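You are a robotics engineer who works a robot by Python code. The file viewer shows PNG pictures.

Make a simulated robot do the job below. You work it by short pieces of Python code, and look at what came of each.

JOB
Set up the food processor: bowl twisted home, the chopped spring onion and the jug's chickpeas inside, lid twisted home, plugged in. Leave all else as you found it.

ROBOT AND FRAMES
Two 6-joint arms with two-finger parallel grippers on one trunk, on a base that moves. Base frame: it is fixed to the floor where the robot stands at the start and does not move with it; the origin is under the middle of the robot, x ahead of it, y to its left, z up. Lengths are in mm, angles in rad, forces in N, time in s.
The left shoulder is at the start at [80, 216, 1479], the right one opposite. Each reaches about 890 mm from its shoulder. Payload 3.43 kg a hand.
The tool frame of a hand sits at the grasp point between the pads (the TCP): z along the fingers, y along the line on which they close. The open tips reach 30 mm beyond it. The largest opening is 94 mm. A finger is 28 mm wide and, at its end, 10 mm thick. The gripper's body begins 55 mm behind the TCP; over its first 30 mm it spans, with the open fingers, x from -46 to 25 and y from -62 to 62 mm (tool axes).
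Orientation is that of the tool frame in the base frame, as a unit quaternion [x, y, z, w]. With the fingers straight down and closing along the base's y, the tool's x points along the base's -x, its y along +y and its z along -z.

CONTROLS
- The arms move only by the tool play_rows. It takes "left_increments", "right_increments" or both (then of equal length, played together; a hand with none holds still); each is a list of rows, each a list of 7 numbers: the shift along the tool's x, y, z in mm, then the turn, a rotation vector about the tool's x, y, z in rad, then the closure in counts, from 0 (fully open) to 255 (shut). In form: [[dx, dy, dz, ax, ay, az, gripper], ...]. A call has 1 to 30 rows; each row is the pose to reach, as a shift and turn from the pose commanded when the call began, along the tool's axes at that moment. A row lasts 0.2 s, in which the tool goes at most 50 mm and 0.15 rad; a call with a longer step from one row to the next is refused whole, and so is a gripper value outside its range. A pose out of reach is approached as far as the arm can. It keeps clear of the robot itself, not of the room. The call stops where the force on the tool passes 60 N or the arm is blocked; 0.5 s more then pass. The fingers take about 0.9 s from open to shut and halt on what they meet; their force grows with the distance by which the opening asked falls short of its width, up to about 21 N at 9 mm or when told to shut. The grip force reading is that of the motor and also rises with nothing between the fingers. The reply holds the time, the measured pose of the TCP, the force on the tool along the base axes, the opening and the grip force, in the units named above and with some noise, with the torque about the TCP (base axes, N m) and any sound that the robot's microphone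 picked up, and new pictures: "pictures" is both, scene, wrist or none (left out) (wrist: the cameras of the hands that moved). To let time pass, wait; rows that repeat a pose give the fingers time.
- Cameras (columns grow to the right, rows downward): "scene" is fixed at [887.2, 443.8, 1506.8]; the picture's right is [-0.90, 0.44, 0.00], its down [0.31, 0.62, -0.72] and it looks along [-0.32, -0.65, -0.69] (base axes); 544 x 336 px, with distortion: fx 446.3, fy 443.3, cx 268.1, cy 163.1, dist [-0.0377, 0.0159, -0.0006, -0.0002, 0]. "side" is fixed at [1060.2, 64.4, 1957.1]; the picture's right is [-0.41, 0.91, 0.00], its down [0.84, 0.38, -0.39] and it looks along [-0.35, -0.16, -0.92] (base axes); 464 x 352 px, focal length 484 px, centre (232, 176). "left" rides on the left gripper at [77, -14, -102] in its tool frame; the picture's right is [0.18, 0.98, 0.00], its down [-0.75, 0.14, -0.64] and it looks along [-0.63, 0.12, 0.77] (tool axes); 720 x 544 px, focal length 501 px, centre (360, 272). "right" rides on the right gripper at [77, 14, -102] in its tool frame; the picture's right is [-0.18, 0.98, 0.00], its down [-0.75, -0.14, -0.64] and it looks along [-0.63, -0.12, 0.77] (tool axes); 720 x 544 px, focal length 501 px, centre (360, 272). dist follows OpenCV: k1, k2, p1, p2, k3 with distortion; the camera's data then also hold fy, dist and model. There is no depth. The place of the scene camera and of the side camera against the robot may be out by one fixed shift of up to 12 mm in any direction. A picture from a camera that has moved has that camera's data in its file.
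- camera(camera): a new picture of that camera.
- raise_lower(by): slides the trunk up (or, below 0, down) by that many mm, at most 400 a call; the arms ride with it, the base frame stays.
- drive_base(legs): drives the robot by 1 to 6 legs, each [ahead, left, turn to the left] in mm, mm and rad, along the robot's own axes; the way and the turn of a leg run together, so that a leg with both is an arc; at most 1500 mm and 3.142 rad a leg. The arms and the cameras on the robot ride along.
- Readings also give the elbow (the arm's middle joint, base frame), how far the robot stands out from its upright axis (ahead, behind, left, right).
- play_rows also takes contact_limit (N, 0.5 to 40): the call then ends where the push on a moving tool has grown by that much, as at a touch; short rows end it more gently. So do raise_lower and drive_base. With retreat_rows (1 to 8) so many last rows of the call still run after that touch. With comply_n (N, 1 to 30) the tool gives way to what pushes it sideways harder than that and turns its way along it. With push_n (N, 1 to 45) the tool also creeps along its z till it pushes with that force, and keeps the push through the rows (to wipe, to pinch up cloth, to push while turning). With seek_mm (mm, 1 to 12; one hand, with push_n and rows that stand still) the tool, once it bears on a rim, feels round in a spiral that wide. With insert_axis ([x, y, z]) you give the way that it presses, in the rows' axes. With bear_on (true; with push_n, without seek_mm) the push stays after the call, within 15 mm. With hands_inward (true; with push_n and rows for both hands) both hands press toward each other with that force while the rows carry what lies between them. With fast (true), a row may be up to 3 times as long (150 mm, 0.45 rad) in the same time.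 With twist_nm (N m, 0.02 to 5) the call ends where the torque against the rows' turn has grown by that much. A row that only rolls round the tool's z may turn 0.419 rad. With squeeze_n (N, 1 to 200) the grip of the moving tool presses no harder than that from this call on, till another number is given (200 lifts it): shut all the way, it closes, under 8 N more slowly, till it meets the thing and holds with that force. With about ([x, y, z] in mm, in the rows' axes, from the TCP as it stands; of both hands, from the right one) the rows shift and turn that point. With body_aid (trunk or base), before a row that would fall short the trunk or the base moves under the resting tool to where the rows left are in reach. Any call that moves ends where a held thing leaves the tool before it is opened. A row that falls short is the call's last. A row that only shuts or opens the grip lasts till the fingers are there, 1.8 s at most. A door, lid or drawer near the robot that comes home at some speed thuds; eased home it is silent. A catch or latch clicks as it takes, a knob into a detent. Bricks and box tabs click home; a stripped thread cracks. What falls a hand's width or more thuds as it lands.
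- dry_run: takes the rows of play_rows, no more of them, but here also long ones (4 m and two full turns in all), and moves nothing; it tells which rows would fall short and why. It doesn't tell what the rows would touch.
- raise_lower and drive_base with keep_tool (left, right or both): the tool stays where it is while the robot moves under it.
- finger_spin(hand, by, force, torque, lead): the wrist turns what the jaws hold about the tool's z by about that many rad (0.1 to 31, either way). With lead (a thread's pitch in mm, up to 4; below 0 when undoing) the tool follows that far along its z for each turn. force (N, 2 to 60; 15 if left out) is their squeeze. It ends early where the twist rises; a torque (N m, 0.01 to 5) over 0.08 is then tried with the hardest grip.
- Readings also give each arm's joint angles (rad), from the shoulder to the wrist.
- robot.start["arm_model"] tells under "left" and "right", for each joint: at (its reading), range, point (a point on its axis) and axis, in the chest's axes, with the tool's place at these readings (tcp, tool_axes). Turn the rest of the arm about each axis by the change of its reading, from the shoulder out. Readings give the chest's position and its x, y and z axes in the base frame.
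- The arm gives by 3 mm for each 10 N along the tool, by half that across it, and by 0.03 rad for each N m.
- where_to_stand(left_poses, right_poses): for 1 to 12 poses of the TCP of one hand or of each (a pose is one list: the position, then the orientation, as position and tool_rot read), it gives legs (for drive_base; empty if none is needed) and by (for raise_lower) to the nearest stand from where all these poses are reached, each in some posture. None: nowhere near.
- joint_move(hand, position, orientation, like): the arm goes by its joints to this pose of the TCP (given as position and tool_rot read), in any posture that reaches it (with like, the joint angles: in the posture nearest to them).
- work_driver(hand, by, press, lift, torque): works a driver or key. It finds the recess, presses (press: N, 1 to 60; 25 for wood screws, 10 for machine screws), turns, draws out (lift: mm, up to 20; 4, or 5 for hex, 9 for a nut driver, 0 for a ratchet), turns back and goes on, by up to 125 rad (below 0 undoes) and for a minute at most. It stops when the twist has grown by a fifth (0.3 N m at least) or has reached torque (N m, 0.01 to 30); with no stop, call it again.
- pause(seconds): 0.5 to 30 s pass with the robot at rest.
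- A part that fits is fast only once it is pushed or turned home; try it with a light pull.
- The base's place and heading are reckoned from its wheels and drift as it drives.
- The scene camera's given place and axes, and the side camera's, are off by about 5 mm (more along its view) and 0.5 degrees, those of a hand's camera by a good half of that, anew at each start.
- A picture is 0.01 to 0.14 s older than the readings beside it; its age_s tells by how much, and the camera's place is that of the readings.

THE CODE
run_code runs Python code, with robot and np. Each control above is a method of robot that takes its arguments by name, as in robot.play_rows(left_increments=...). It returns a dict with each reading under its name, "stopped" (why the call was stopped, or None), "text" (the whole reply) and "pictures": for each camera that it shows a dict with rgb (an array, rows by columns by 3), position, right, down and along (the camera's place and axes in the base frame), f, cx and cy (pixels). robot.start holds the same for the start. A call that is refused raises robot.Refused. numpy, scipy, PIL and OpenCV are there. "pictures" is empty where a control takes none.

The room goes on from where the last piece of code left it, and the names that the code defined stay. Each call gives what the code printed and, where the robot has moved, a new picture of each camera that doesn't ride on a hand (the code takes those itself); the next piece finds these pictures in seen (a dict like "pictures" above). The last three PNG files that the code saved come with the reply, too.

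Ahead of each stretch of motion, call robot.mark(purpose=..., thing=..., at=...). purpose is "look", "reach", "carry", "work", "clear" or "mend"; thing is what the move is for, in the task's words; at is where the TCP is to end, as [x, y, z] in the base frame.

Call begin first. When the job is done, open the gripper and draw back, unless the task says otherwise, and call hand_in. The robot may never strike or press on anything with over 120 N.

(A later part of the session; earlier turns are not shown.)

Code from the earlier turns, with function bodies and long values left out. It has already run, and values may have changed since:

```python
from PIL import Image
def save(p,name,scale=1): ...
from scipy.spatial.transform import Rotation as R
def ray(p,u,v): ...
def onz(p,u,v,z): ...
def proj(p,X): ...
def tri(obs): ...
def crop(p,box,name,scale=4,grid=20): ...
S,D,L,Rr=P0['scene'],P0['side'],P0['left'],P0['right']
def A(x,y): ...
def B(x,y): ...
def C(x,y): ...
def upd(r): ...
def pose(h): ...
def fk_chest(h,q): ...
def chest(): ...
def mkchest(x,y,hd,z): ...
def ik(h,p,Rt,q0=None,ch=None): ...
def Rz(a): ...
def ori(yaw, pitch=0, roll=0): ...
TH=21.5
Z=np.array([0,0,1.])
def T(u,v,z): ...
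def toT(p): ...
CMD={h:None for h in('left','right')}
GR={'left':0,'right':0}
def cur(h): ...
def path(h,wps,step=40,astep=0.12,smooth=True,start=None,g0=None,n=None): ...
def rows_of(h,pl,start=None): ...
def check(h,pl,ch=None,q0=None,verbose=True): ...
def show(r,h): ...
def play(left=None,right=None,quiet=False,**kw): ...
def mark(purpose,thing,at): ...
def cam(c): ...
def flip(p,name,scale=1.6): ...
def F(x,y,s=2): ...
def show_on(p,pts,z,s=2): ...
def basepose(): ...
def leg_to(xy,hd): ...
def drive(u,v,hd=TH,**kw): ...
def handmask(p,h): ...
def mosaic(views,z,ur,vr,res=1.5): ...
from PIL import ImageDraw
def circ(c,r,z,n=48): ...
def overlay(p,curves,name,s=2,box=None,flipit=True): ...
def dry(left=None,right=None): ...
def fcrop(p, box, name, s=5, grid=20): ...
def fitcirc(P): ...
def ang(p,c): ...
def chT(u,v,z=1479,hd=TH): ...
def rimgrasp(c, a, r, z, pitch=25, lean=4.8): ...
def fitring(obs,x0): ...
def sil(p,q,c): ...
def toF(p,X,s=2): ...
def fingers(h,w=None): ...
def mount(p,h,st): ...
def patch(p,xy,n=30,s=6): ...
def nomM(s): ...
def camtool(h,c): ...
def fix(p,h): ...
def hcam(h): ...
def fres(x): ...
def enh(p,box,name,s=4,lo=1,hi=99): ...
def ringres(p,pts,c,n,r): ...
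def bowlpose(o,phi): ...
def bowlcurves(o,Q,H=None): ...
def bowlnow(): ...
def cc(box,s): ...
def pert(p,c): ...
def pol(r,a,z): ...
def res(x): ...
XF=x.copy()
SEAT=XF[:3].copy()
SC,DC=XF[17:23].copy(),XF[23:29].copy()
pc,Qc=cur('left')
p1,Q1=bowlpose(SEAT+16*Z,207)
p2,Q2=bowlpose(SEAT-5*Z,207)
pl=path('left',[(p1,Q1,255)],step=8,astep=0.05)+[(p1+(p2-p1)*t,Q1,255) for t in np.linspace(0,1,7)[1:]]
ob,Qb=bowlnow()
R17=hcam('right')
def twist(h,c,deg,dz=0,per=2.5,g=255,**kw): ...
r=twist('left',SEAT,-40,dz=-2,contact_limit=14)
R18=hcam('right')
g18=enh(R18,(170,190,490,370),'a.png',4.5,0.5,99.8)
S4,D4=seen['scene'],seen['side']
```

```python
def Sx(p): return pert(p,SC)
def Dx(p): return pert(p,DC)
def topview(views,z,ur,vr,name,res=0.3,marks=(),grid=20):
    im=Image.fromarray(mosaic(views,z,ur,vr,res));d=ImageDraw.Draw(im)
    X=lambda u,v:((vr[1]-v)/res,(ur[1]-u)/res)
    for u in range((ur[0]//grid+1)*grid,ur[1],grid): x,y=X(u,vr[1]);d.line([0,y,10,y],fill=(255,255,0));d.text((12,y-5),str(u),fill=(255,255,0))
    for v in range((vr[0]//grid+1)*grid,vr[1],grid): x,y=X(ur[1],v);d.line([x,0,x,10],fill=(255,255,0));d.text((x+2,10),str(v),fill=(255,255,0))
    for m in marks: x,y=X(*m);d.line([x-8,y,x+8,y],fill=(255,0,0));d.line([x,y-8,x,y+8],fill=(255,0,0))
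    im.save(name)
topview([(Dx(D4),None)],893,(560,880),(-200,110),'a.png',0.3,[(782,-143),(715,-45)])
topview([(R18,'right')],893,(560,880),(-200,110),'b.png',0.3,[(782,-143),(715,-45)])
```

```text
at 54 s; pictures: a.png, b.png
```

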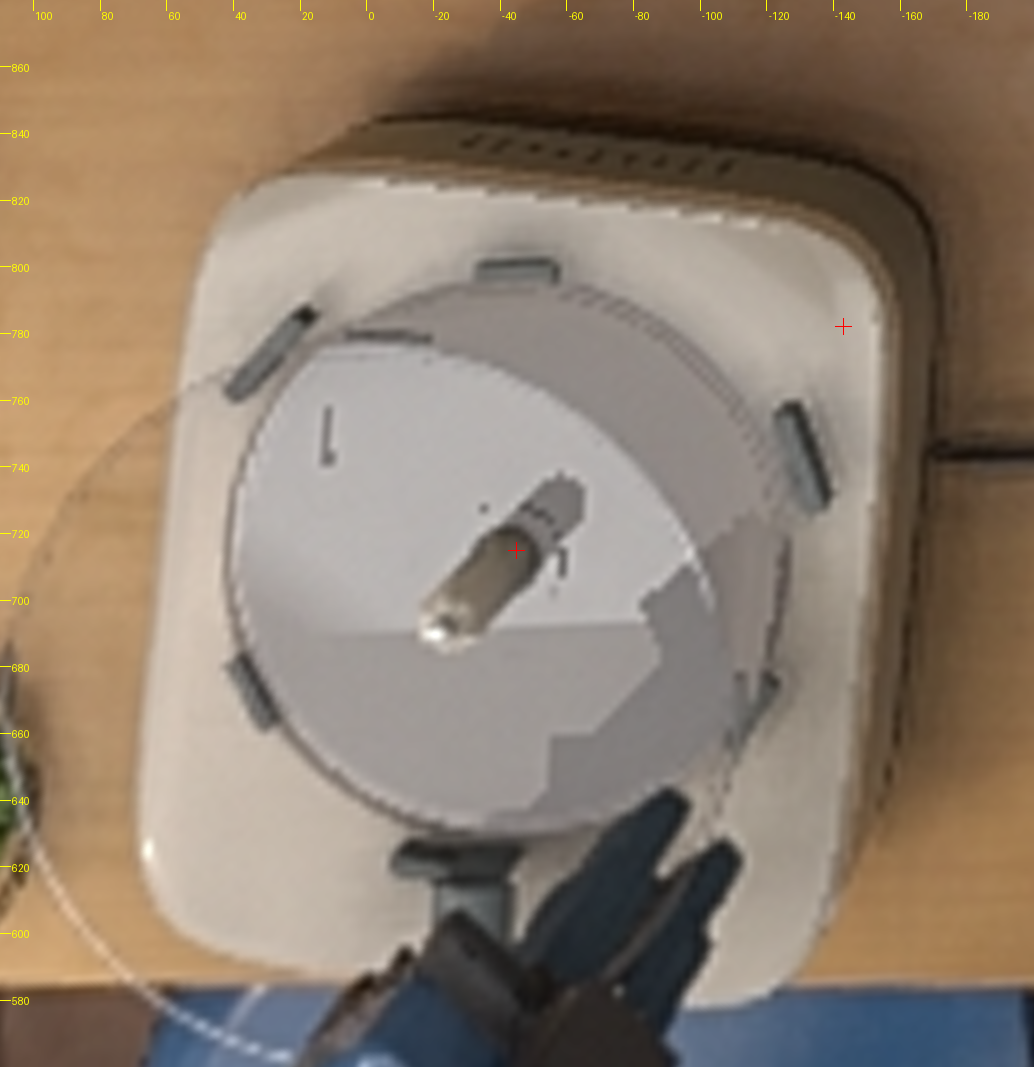

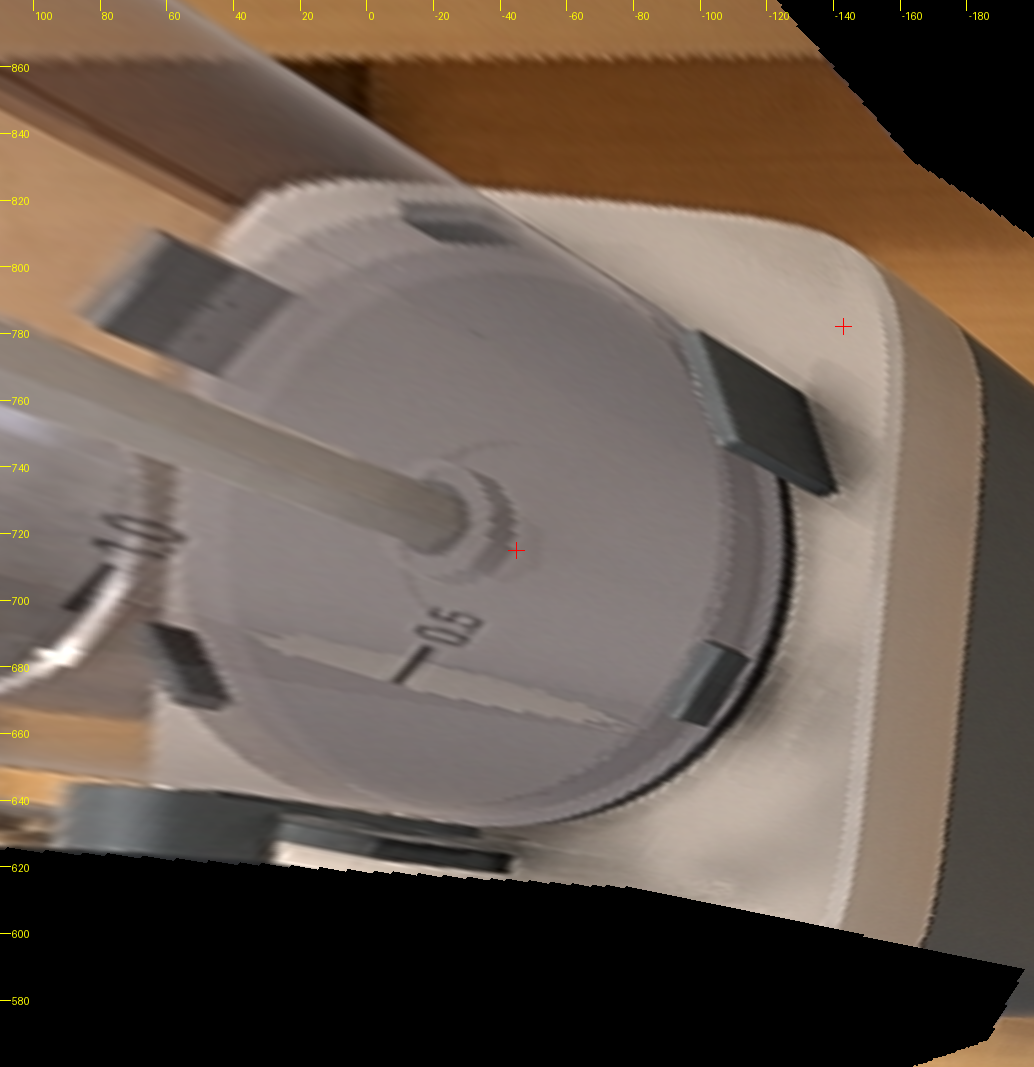

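```python
Qs=ori(TH+85,55)
tip=T(604,-112,893)
ps=tip-Qs.apply([14,0,30])
plr=path('right',[(ps+T(0,-70,28),Qs,255),(ps+12*Z,Qs,255)],step=30)
plr+=[(ps+z*Z,Qs,255) for z in(6,1,-2.5,-5,-5,-5)]
check('right',plr);r=dry(right=plr)
def handpts(p,Q,w):
    pts=[]
    for x in(-14,14):
        for y in(-w/2-16,w/2+16,0):
            for z in(-55,-30,0,30): pts.append([x,y*(1 if z<10 else (w/2+10)/(w/2+16)),z])
    for x in(-25,25):
        for y in np.linspace(-62,62,7):
            for z in(-55,-85,-120): pts.append([x,y,z])
    for y in(-20,20):
        for z in(-55,-85,-110): pts.append([-46,y,z])
    for x in(55,100):
        for y in(-35,35):
            for z in(-80,-125): pts.append([x,y,z])
    return p+Q.apply(np.array(pts,float))
from scipy.spatial.distance import cdist
print(min(cdist(handpts(p,Q,0),handpts(*pose('left'),9)).min() for p,Q,g in plr))
```

```text
right n 15 ik worst 0.0 jump 0.07 end [ 0.3   0.01  0.    1.34  0.93 -1.61 -1.87] min [ 0.3  -0.    0.    1.34  0.56 -1.92 -1.88] max [ 0.62  0.14  0.    1.64  0.93 -1.61 -1.72]
DRY: every row is in reach
30.203009761761905
at 54 s; pictures: scene, side
```

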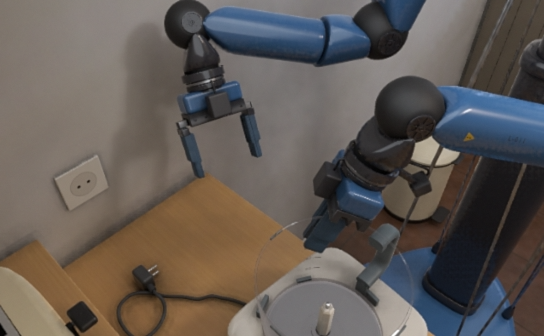

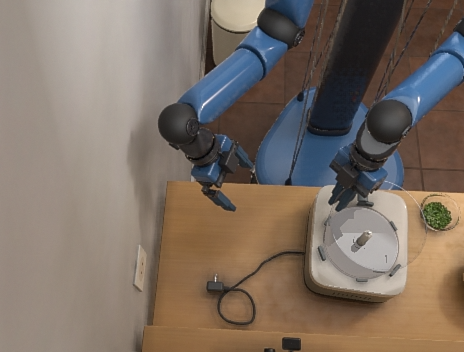

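```python
mark('work','food processor base',ps)
r=play(right=plr)
show(r,'left')
R19=hcam('right');flip(R19,'a.png',2)
```

```text
right t 57.4 stop: None | pos [610.4  99.3 923.2] T [ 604.3 -131.3  923.2] z [-0.228  0.794 -0.564] y [-0.96  -0.279 -0.005] F [-0.9, -0.1, 15.8] M [0.25, 0.07, -0.02] w 0.0 g 16.1 q [0.311, 0.016, 0.0, 1.351, 0.942, -1.623, -1.862]
   left_mean force [-1.7, -2.44, -8.31]
   right_mean force [-0.38, -0.08, 15.16]
   right joints allow a turn about the tool's z of [4.712, -1.047]
  text: ['left_mean force: [-1.7, -2.44, -8.31]', 'right_mean force: [-0.38, -0.08, 15.16]', "right joints allow a turn about the tool's z of: [4.712, -1.047]"]
left t 57.4 stop: None | pos [ 647.9  136.7 1019.7] T [ 652.9 -110.3 1019.7] z [ 0.411 -0.072 -0.909] y [0.439 0.889 0.129] F [-2.4, -2.0, -7.2] M [-0.24, 0.02, 0.12] w 9.6 g 21.1 q [-0.754, 0.255, 0.0, 1.576, -0.084, -1.41, -0.12]
   left_mean force [-1.7, -2.44, -8.31]
   right_mean force [-0.38, -0.08, 15.16]
   right joints allow a turn about the tool's z of [4.712, -1.047]
  text: ['left_mean force: [-1.7, -2.44, -8.31]', 'right_mean force: [-0.38, -0.08, 15.16]', "right joints allow a turn about the tool's z of: [4.712, -1.047]"]
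at 57 s; pictures: scene, side, a.png
```

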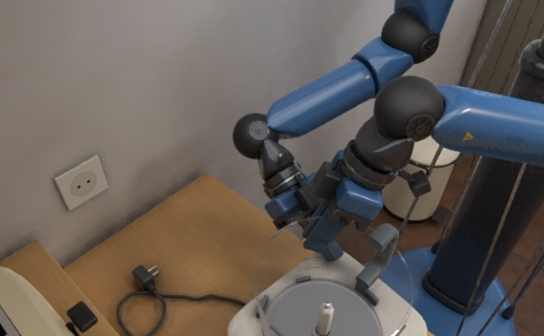

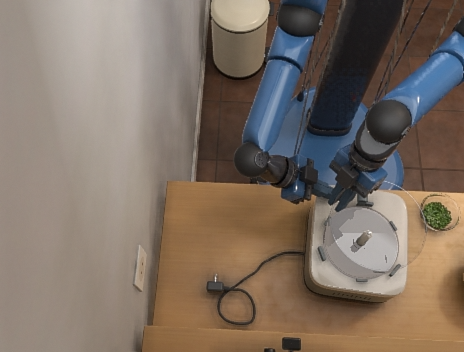

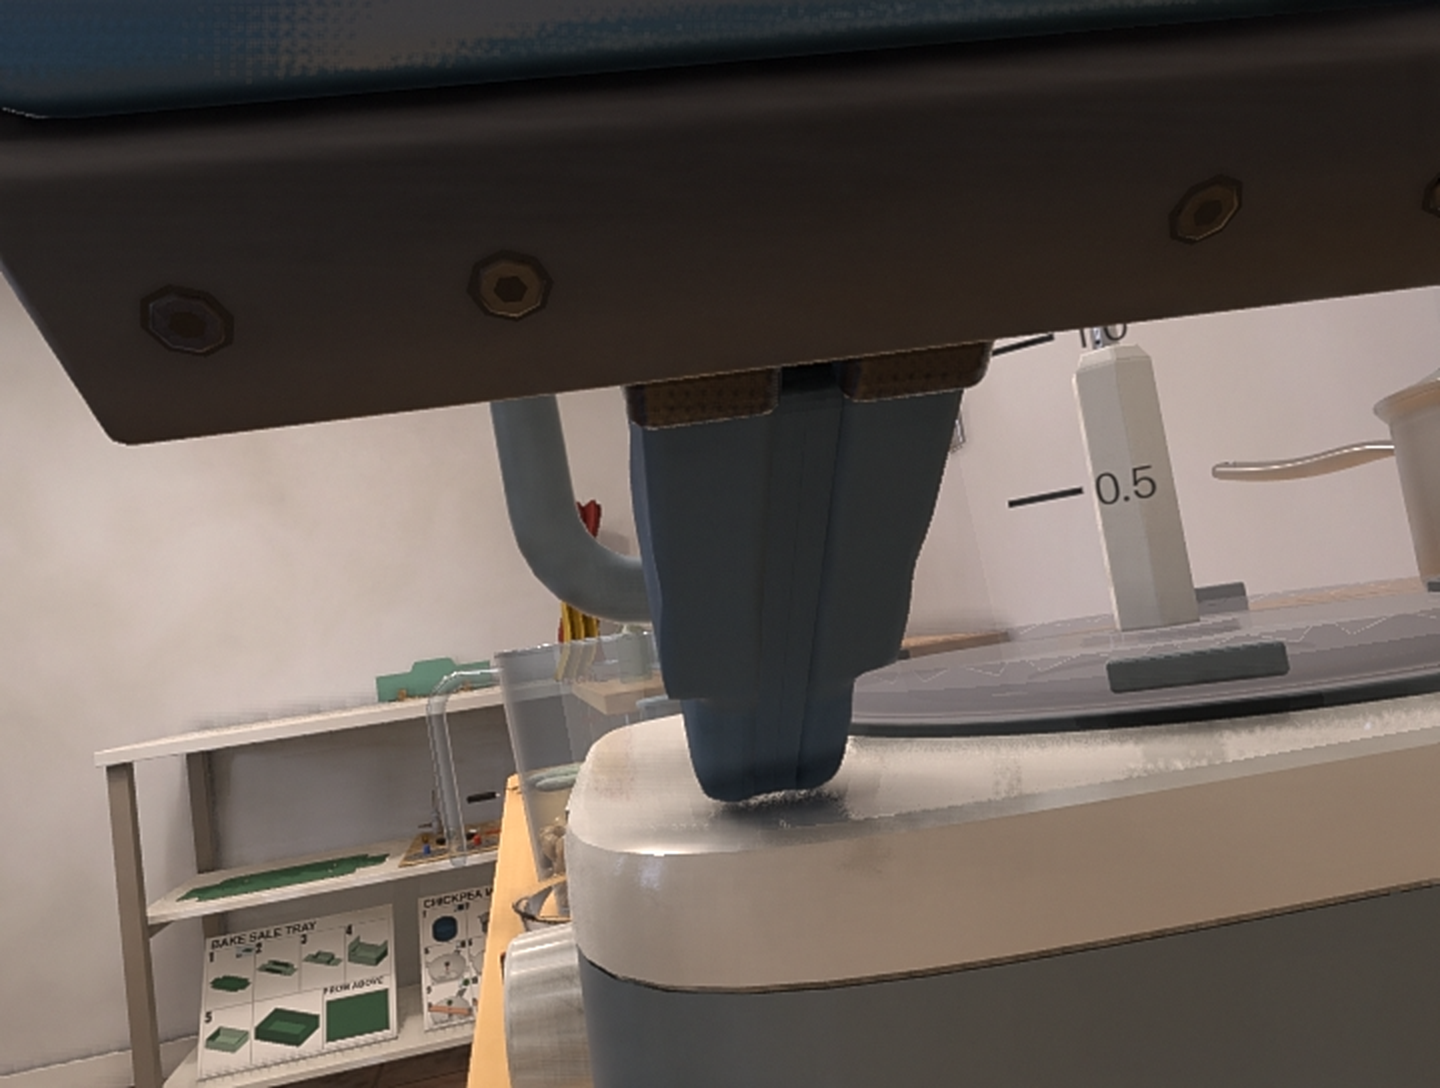

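```python
p,Q=cur('right')
r=play(right=[(p-2.5*Z,Q,255),(p-5*Z,Q,255)])
CEN=T(715,-45,895.3)
mark('work','bowl',bowlpose(CEN,168)[0])
for i in range(2):
    r=twist('left',CEN,-3.5,per=1.75,contact_limit=26);print('right F',r['right_ft_force'],toT(r['right_position']))
    if r['stopped'] or 'click' in r['text']: break
R20=hcam('right');flip(R20,'a.png',2);crop(cam('scene'),(220,210,430,336),'b.png',7)
```

```text
right t 58.1 stop: None | pos [610.3  98.8 922.2] T [ 604.  -131.8  922.2] z [-0.226  0.8   -0.556] y [-0.96  -0.278 -0.011] F [-0.3, 1.4, 28.4] M [0.51, 0.17, -0.01] w 0.0 g 16.7 q [0.316, 0.023, 0.0, 1.335, 0.953, -1.623, -1.876]
   right joints allow a turn about the tool's z of [4.887, -1.047]
  text: ["right joints allow a turn about the tool's z of: [4.887, -1.047]"]
left t 59.1 stop: None | pos [ 646.4  136.6 1019.1] T [ 651.5 -109.8 1019.1] z [ 0.412 -0.078 -0.908] y [0.479 0.866 0.142] F [7.4, -6.1, -10.4] M [0.26, 0.3, 0.67] w 9.8 g 20.7 q [-0.75, 0.244, 0.0, 1.592, -0.075, -1.41, -0.171]
   left joints allow a turn about the tool's z of [2.793, -3.142]
  text: ["left joints allow a turn about the tool's z of: [2.793, -3.142]"]
turned [ 0.8 -0.3 -2.6] dz -0.6 axis torque 1.5
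right F [0.0, -1.2, 32.3] [ 605.4 -132.3  923.2]
left t 60.2 stop: None | pos [ 641.7  136.6 1020.1] T [ 647.1 -108.1 1020.1] z [ 0.421 -0.103 -0.901] y [0.529 0.835 0.152] F [7.3, -10.6, -9.7] M [0.11, -0.32, 0.69] w 10.5 g 21.2 q [-0.742, 0.222, 0.0, 1.618, -0.051, -1.395, -0.239]
   left joints allow a turn about the tool's z of [2.618, -3.142]
  text: ["left joints allow a turn about the tool's z of: [2.618, -3.142]"]
turned [ 0.1 -0.9 -3.5] dz 1.0 axis torque 1.72
right F [-0.6, -0.7, 31.9] [ 605.1 -132.5  923.1]
at 60 s; pictures: scene, side, a.png, b.png
```

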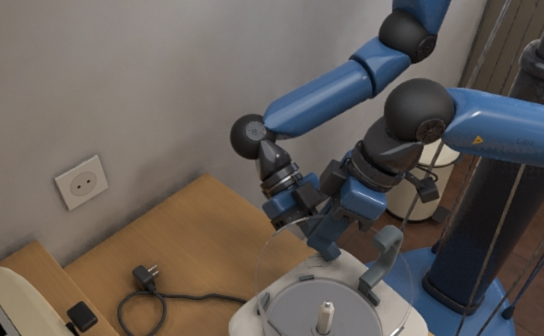

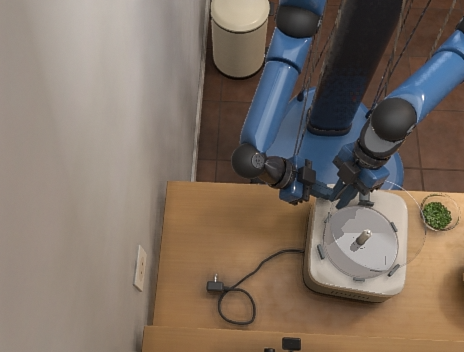

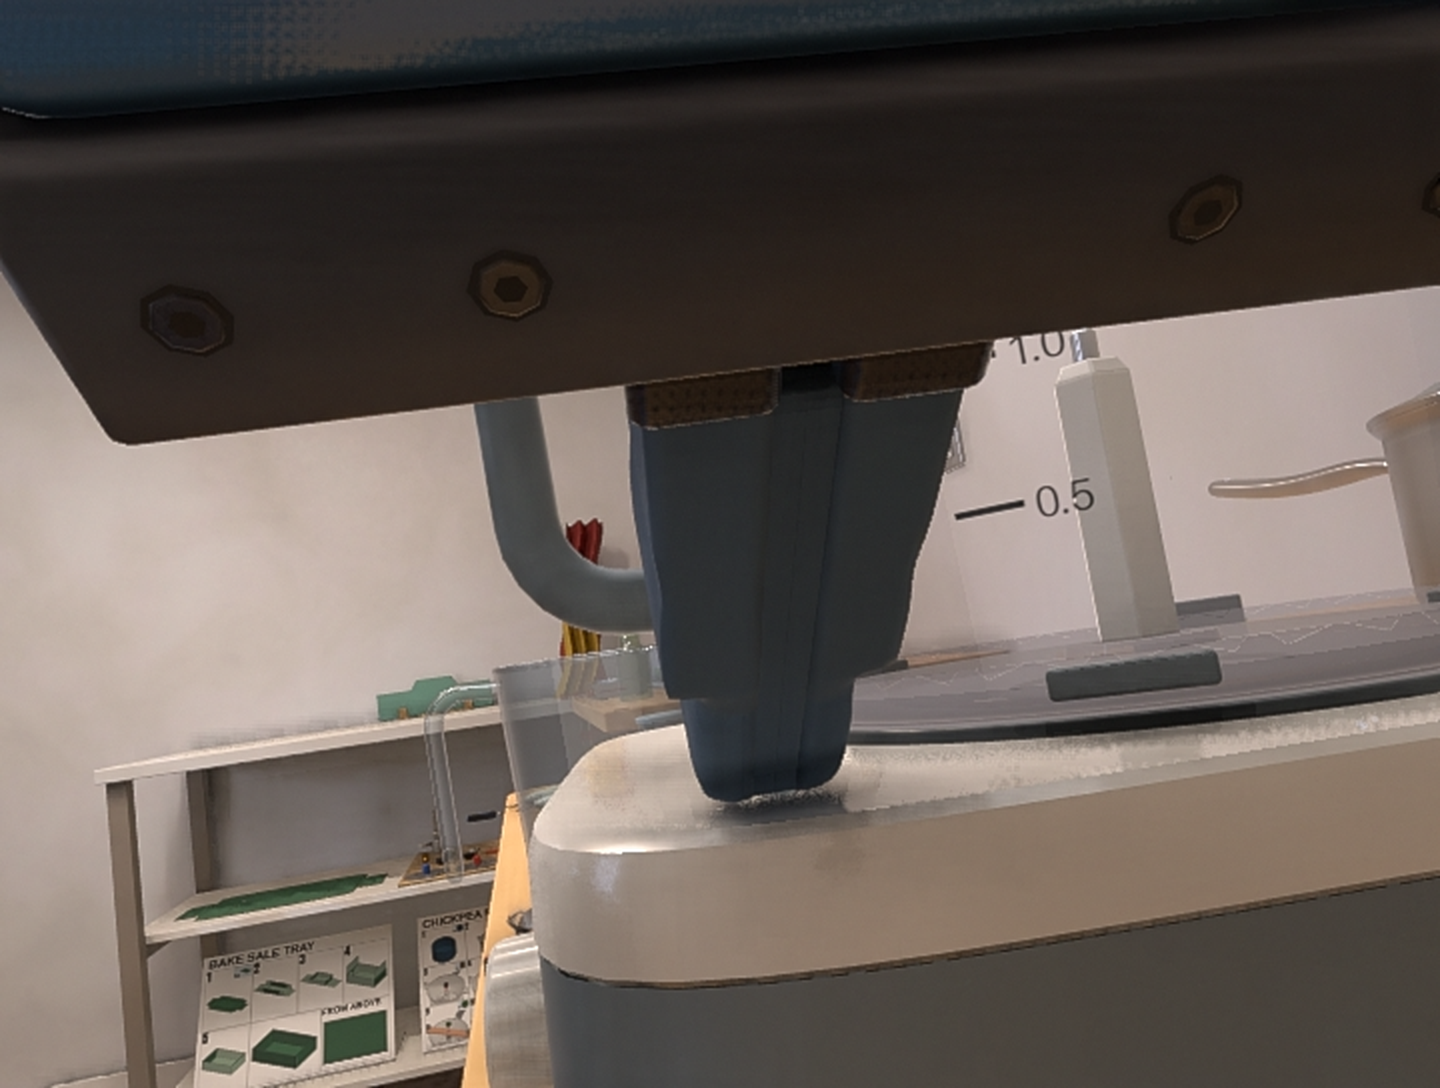

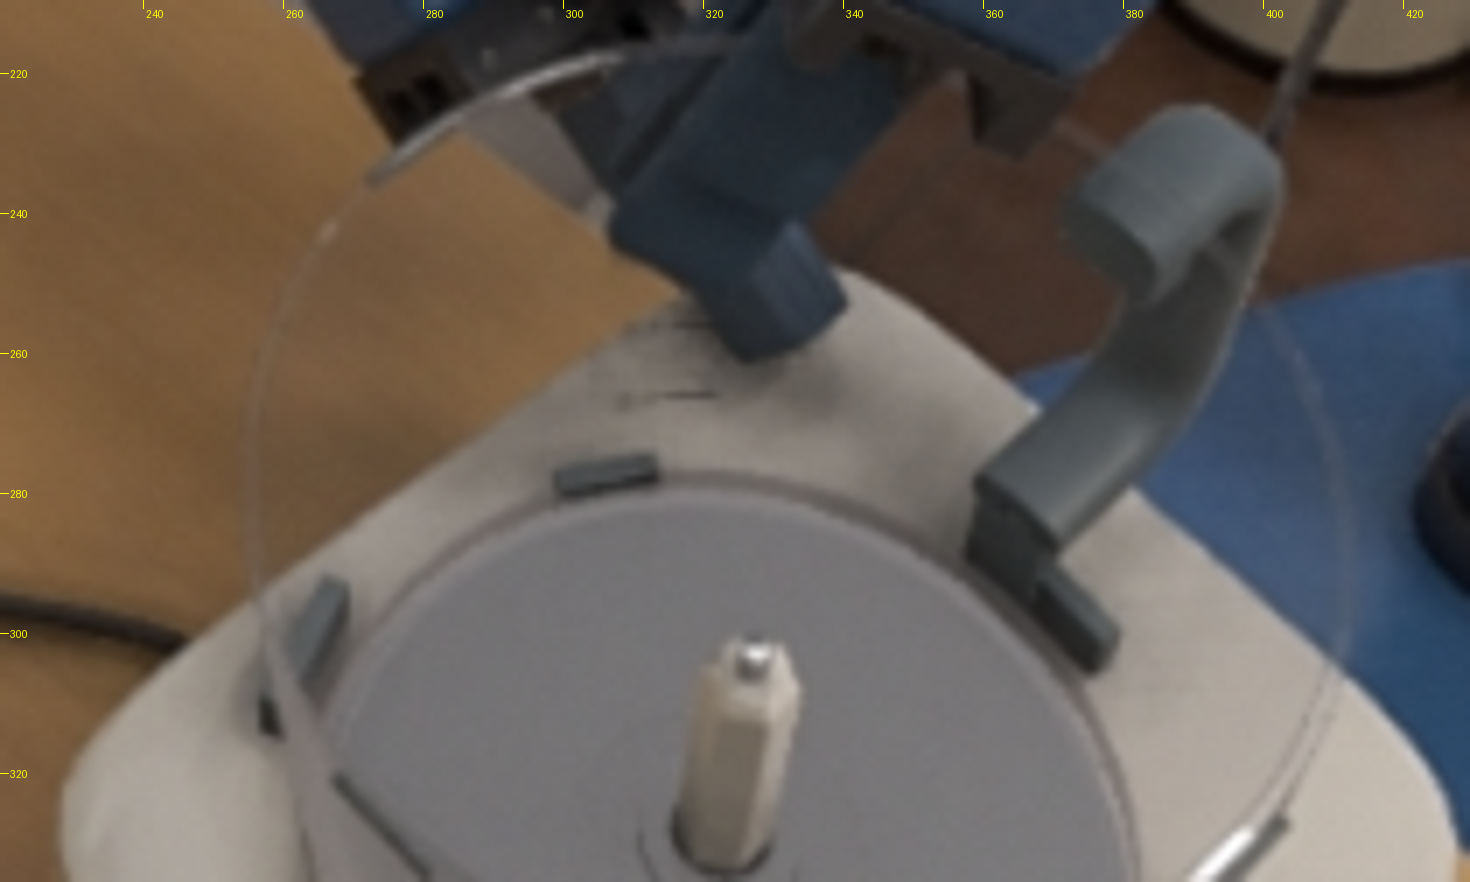

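```python
CEN=T(712,-45,895.3)
p,Q=pose('left')
mark('work','bowl',p+4*Z)
ax=Q.inv().apply(Z)
rows=[list(map(float,np.r_[ax*dz,ax*np.radians(a)]))+[255] for dz,a in((0,1.5),(0.5,2.8),(2,2.8),(3.5,2.8),(3.5,2.8),(3.5,2.8))]
r=upd(robot.play_rows(left_increments=rows,about=list(map(float,Q.inv().apply(np.r_[CEN[:2],p[2]]-p)))));CMD['left']=None;show(r,'left')
R21=hcam('right');flip(R21,'a.png',2)
```

```text
left t 61.5 stop: None | pos [ 641.6  136.6 1020. ] T [ 647.  -108.1 1020. ] z [ 0.418 -0.101 -0.903] y [0.505 0.852 0.138] F [0.8, -6.2, -15.1] M [-0.38, -0.23, 0.16] w 9.7 g 21.4 q [-0.744, 0.229, 0.0, 1.611, -0.052, -1.398, -0.206]
   left_mean force [0.57, -6.81, -14.92]
   right_mean force [-0.56, -0.04, 30.18]
   left joints allow a turn about the tool's z of [2.793, -3.142]
  text: ['left_mean force: [0.57, -6.81, -14.92]', 'right_mean force: [-0.56, -0.04, 30.18]', "left joints allow a turn about the tool's z of: [2.793, -3.142]"]
at 62 s; pictures: scene, side, a.png
```

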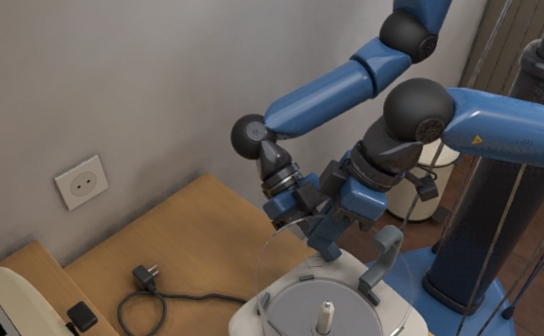

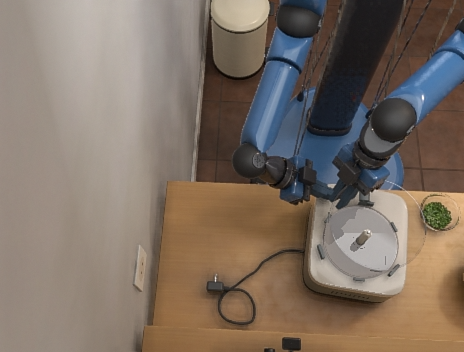

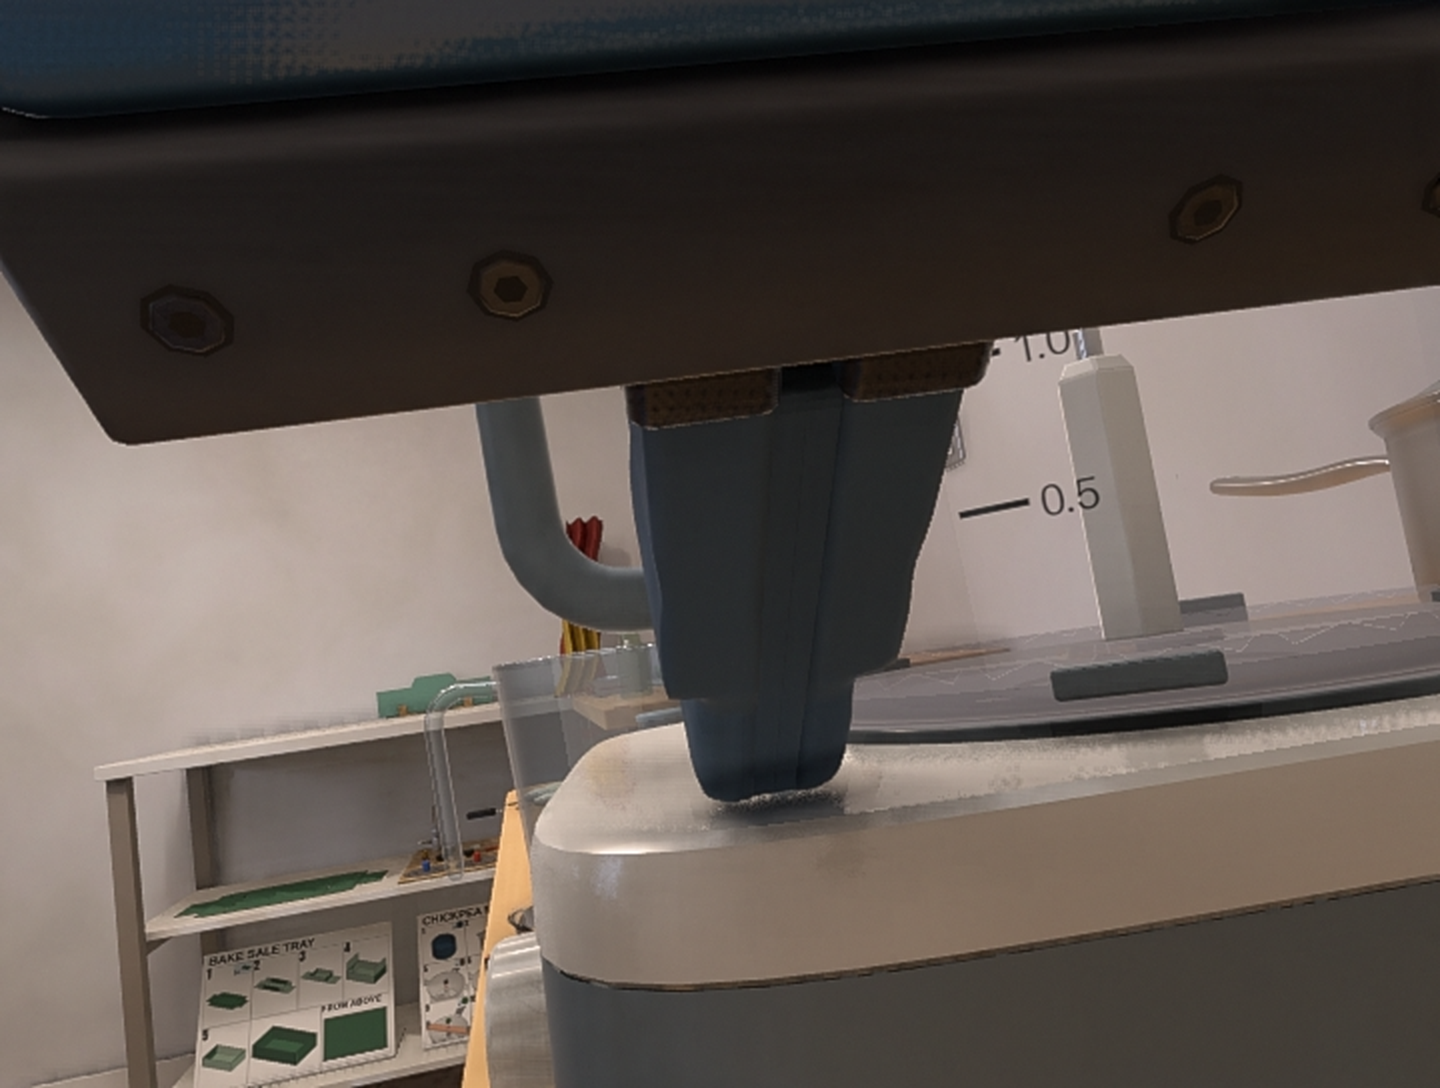

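```python
def avgcam(c,n=6):
    ps=[cam(c) for i in range(n)];o=dict(ps[0]);o['rgb']=np.mean([p['rgb'] for p in ps],0).round().astype(np.uint8);return o
S5,D5=avgcam('scene'),avgcam('side')
topview([(Dx(D5),None)],902,(560,880),(-200,110),'a.png',0.25)
topview([(Dx(D4),None)],902,(560,880),(-200,110),'b.png',0.25)
topview([(Dx(D),None)],902,(560,880),(-200,110),'c.png',0.25)
```

```text
at 62 s; pictures: a.png, b.png, c.png
```

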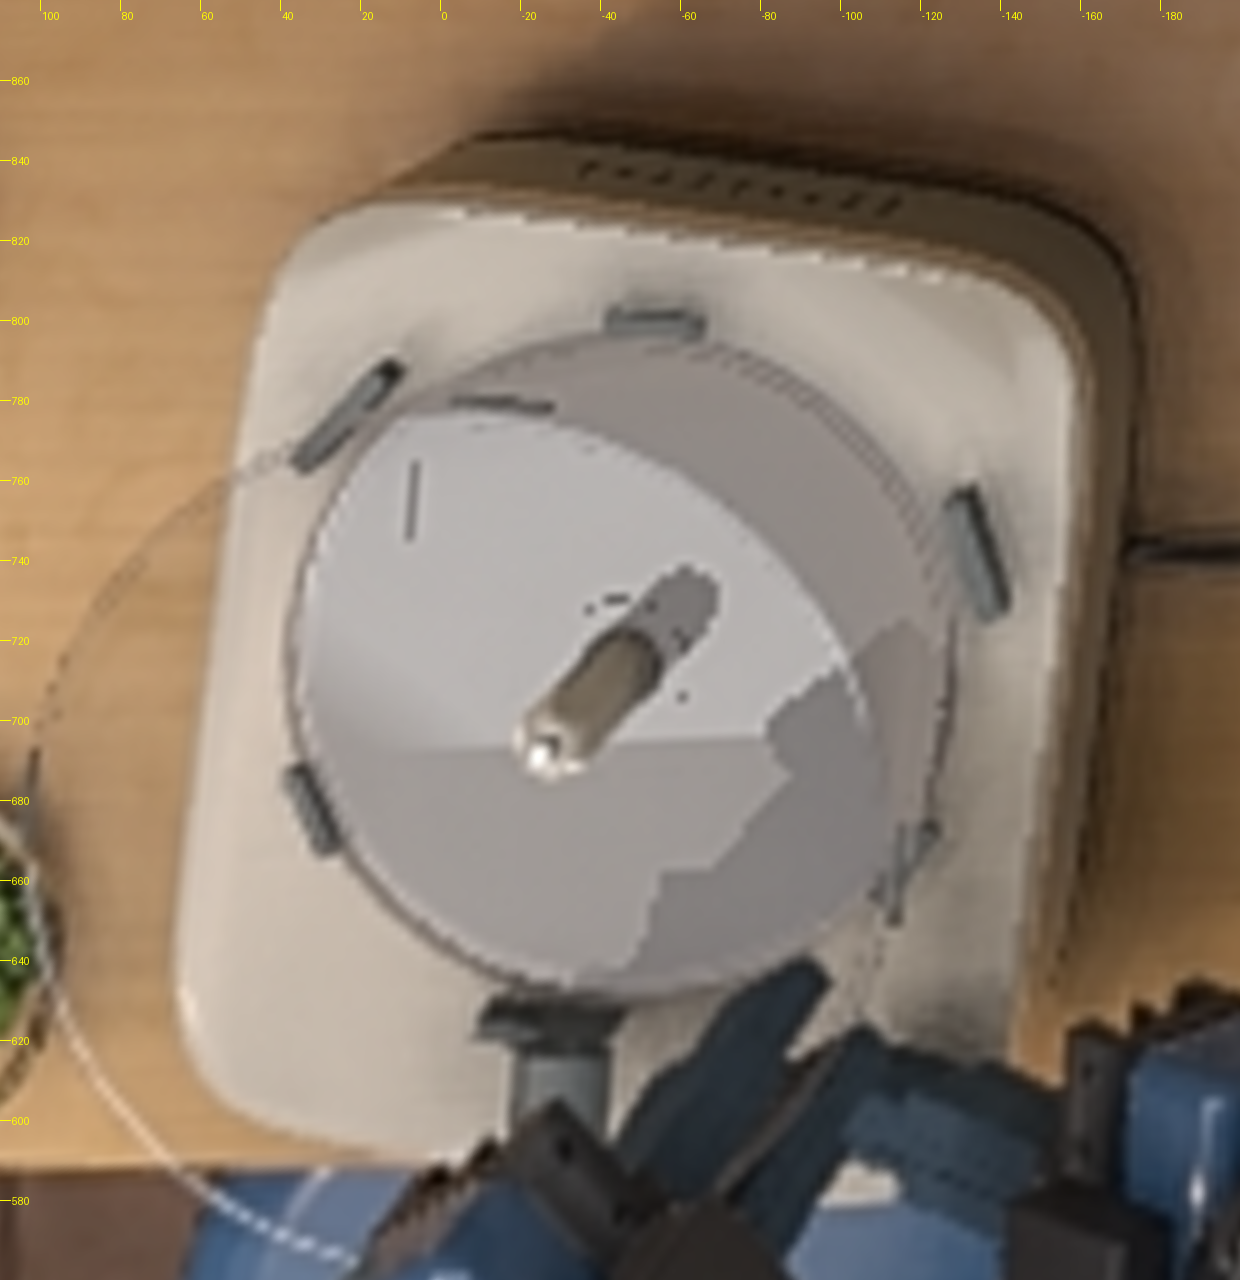

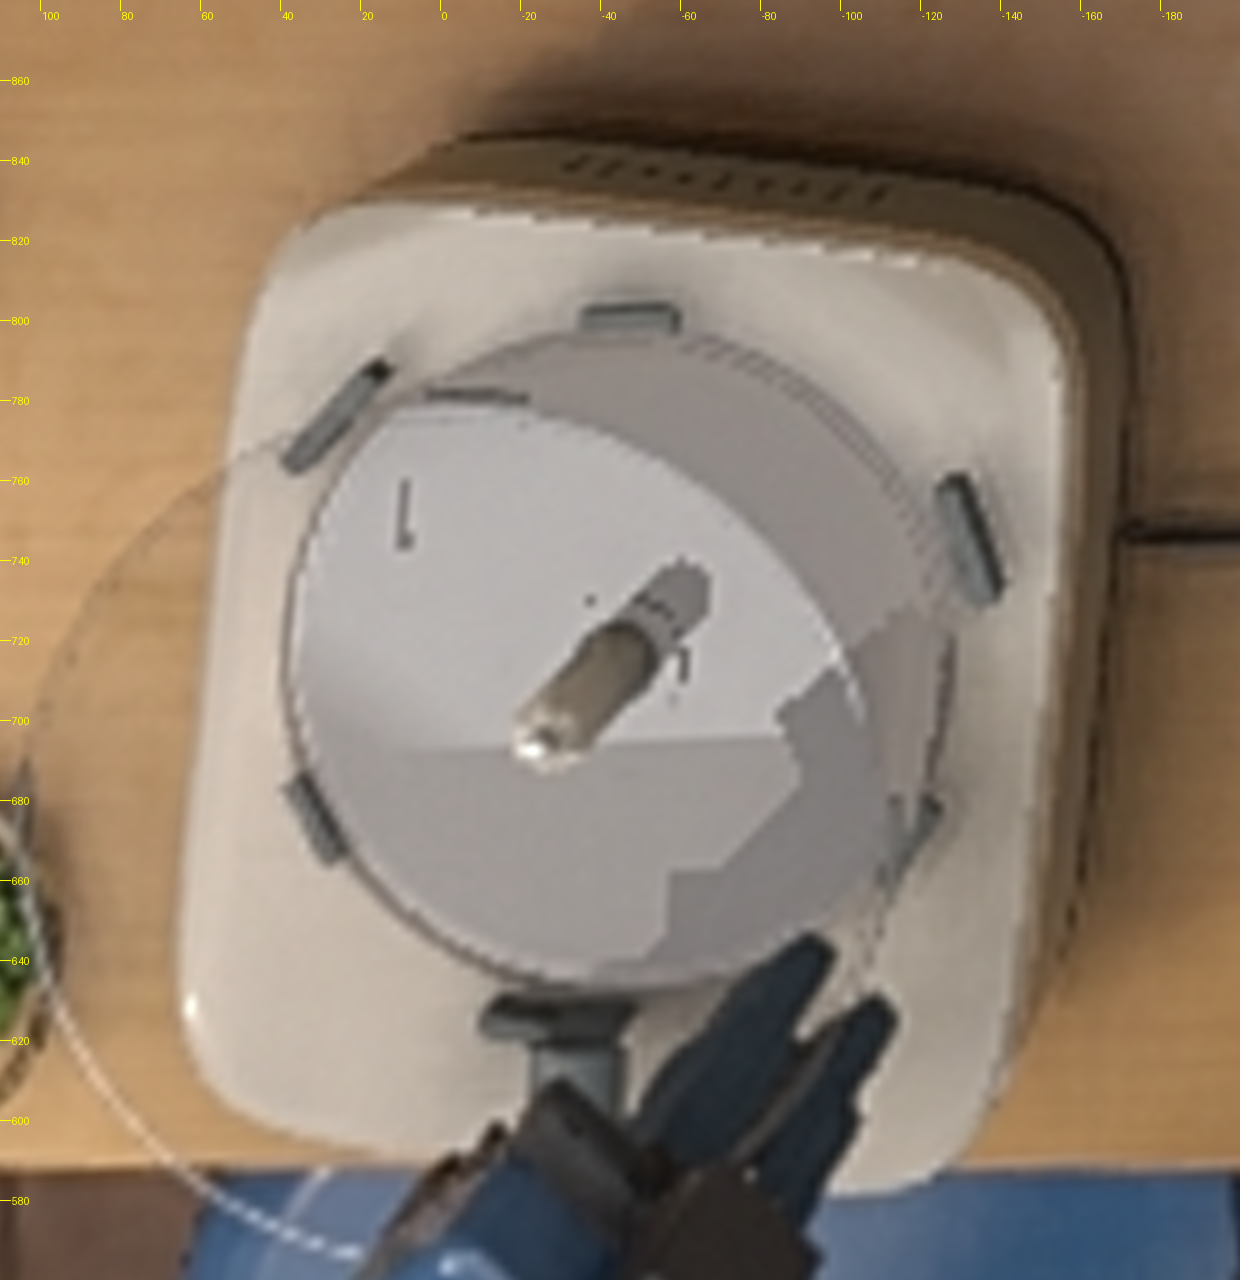

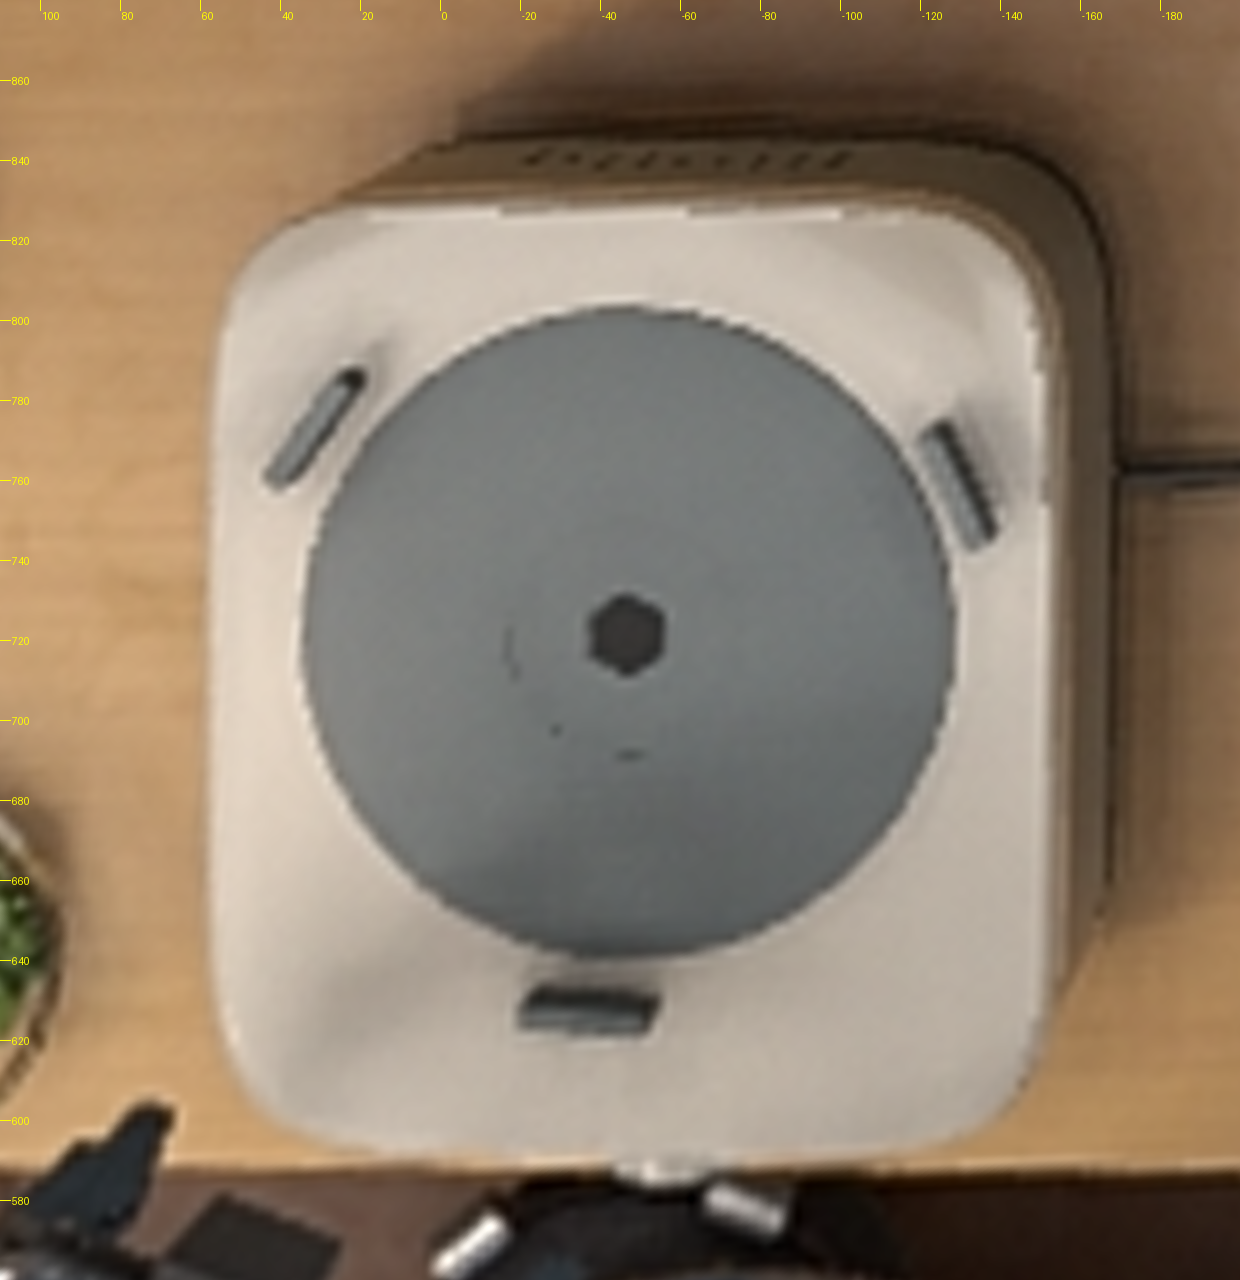

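```python
Qs2=ori(TH+82.4,55)
nf=Rz(TH-7.6).apply([1,0,0])
pb=T(559.8,-112.4,895.2)
p,Q=pose('right')
plr=path('right',[(p+T(-6,0,12),Qs2,255),(pb-9*nf+36*Z,Qs2,255),(pb-8*nf,Qs2,255)],step=18,start=(p-9*Z,Q))
check('right',plr)
pL,QL=pose('left')
rowsL=[[*map(float,QL.inv().apply(Z*-5*min(1,(i+1)/3))),0,0,0,255] for i in range(len(plr))]
print(min(cdist(handpts(p,Q,0),handpts(*pose('left'),9)).min() for p,Q,g in plr))
r=dry(right=plr)
if 'every row' in r['text']:
    mark('work','food processor base',pb)
    r=upd(robot.play_rows(left_increments=rowsL,right_increments=rows_of('right',plr)));CMD['right']=plr[-1][:2];CMD['left']=None
    show(r,'left');show(r,'right')
    r=play(right=[(pb+nf*x,Qs2,255) for x in(-5,-2.5,0,2,4,6)],contact_limit=4)
    R22=hcam('right');flip(R22,'a.png',1.5)
```

```text
right n 8 ik worst 0.0 jump 0.08 end [ 0.3  -0.13  0.    1.42  0.94 -1.54 -1.89] min [ 0.3  -0.15  0.    1.35  0.94 -1.63 -1.89] max [ 0.32  0.01  0.    1.55  0.95 -1.54 -1.79]
33.16100929752988
DRY: every row is in reach
left t 63.5 stop: None | pos [ 642.5  136.  1020.9] T [ 647.6 -108.9 1020.9] z [ 0.415 -0.098 -0.905] y [0.504 0.853 0.139] F [-4.2, -6.6, -5.7] M [-0.26, -0.15, 0.21] w 9.7 g 21.2 q [-0.747, 0.229, 0.0, 1.611, -0.058, -1.403, -0.202]
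   left joints allow a turn about the tool's z of [2.793, -3.142]
   right joints allow a turn about the tool's z of [4.887, -1.047]
  text: ["left joints allow a turn about the tool's z of: [2.793, -3.142]", "right joints allow a turn about the tool's z of: [4.887, -1.047]"]
right t 63.5 stop: None | pos [551.7  97.1 885.7] T [ 548.9 -111.9  885.7] z [-0.2    0.783 -0.589] y [-0.97  -0.241  0.01 ] F [-1.0, 1.0, -0.7] M [0.04, 0.01, 0.02] w 0.0 g 16.3 q [0.293, -0.127, 0.0, 1.395, 0.925, -1.52, -1.899]
   left joints allow a turn about the tool's z of [2.793, -3.142]
   right joints allow a turn about the tool's z of [4.887, -1.047]
  text: ["left joints allow a turn about the tool's z of: [2.793, -3.142]", "right joints allow a turn about the tool's z of: [4.887, -1.047]"]
right t 65.0 stop: None | pos [564.2 101.  885. ] T [ 562.  -112.8  885. ] z [-0.204  0.783 -0.588] y [-0.97  -0.244  0.012] F [0.6, -0.3, -0.2] M [-0.01, 0.02, 0.02] w 0.0 g 15.8 q [0.281, -0.091, 0.0, 1.354, 0.927, -1.51, -1.894]
   right joints allow a turn about the tool's z of [4.887, -1.047]
  text: ["right joints allow a turn about the tool's z of: [4.887, -1.047]"]
at 65 s; pictures: scene, side, a.png
```

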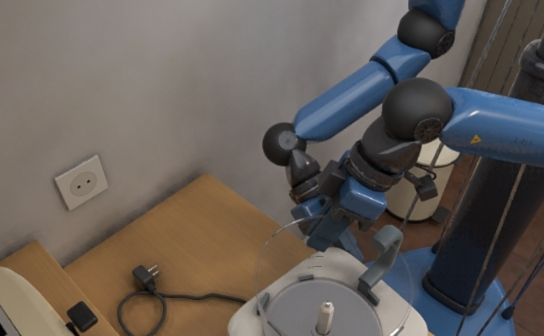

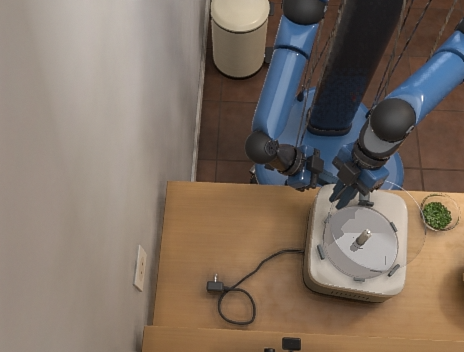

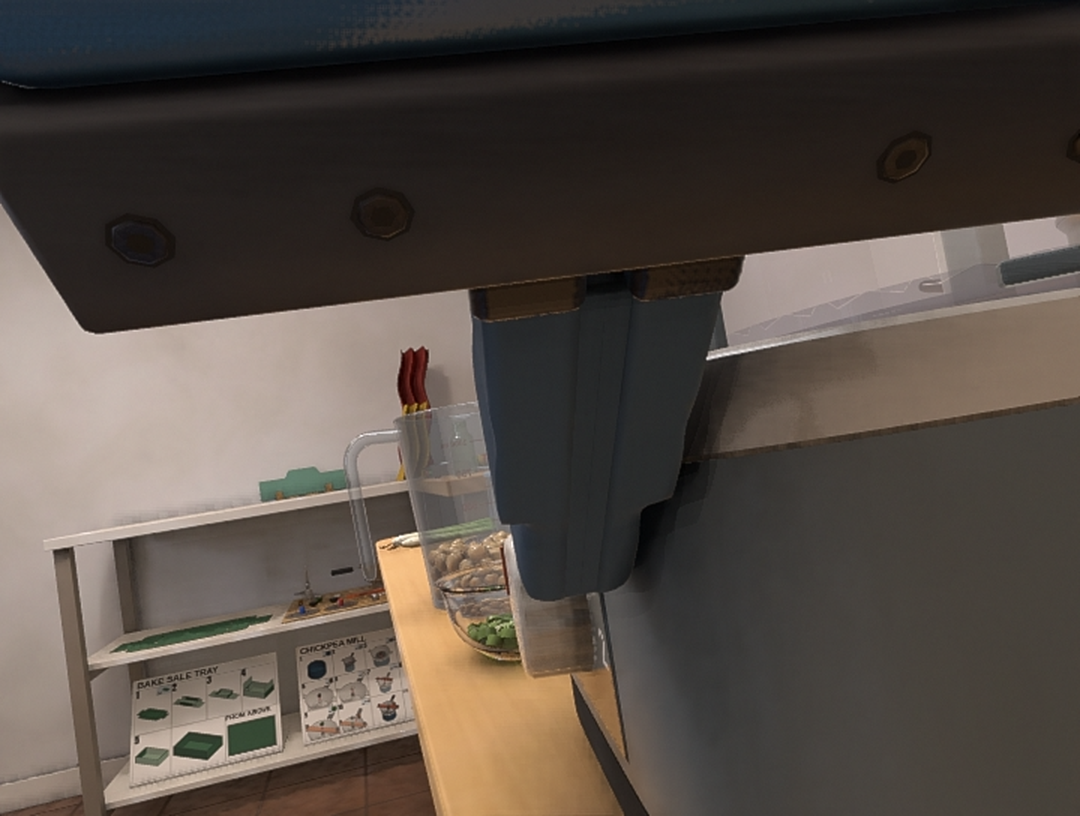

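```python
S6=avgcam('scene',4)
CEN=T(713,-45.5,895.3)
def twist2(deg,shift):
    p,Q=pose('left');rows=[]
    for t in(0.33,0.66,1,1,1):
        rows.append(list(map(float,np.r_[Q.inv().apply(np.array(shift)*t),Q.inv().apply(Z*np.radians(deg*t))]))+[255])
    r=upd(robot.play_rows(left_increments=rows,about=list(map(float,Q.inv().apply(np.r_[CEN[:2],p[2]]-p)))));show(r,'left')
    p2,_=pose('left');F_=np.array(r['left_mean force']);M_=np.array(r['left_ft_torque'])
    print('axis torque',round(float((M_+np.cross(p2-np.r_[CEN[:2],p2[2]],F_)/1000)[2]),2),'FL',toT(F_),'FR',toT(r['right_mean force']))
    return r
mark('work','bowl',pose('left')[0]+T(-8,5,-2))
r=twist2(-5,T(-3.5,0,-2))
S7=avgcam('scene',4)
crop(S6,(280,255,400,336),'a.png',11);crop(S7,(280,255,400,336),'b.png',11)
```

```text
left t 66.0 stop: None | pos [ 638.8  138.3 1020.7] T [ 645.  -105.4 1020.7] z [ 0.415 -0.117 -0.902] y [0.558 0.816 0.151] F [11.0, -9.3, -2.4] M [0.21, -0.17, 0.78] w 10.9 g 20.7 q [-0.738, 0.209, 0.0, 1.635, -0.035, -1.398, -0.276]
   left_mean force [10.54, -8.12, -2.14]
   right_mean force [-8.04, 1.91, 3.64]
   left joints allow a turn about the tool's z of [2.618, -3.316]
  text: ['left_mean force: [10.54, -8.12, -2.14]', 'right_mean force: [-8.04, 1.91, 3.64]', "left joints allow a turn about the tool's z of: [2.618, -3.316]"]
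axis torque 1.97 FL [  6.8 -11.4  -2.1] FR [-6.8  4.7  3.6]
at 66 s; pictures: scene, side, a.png, b.png
```

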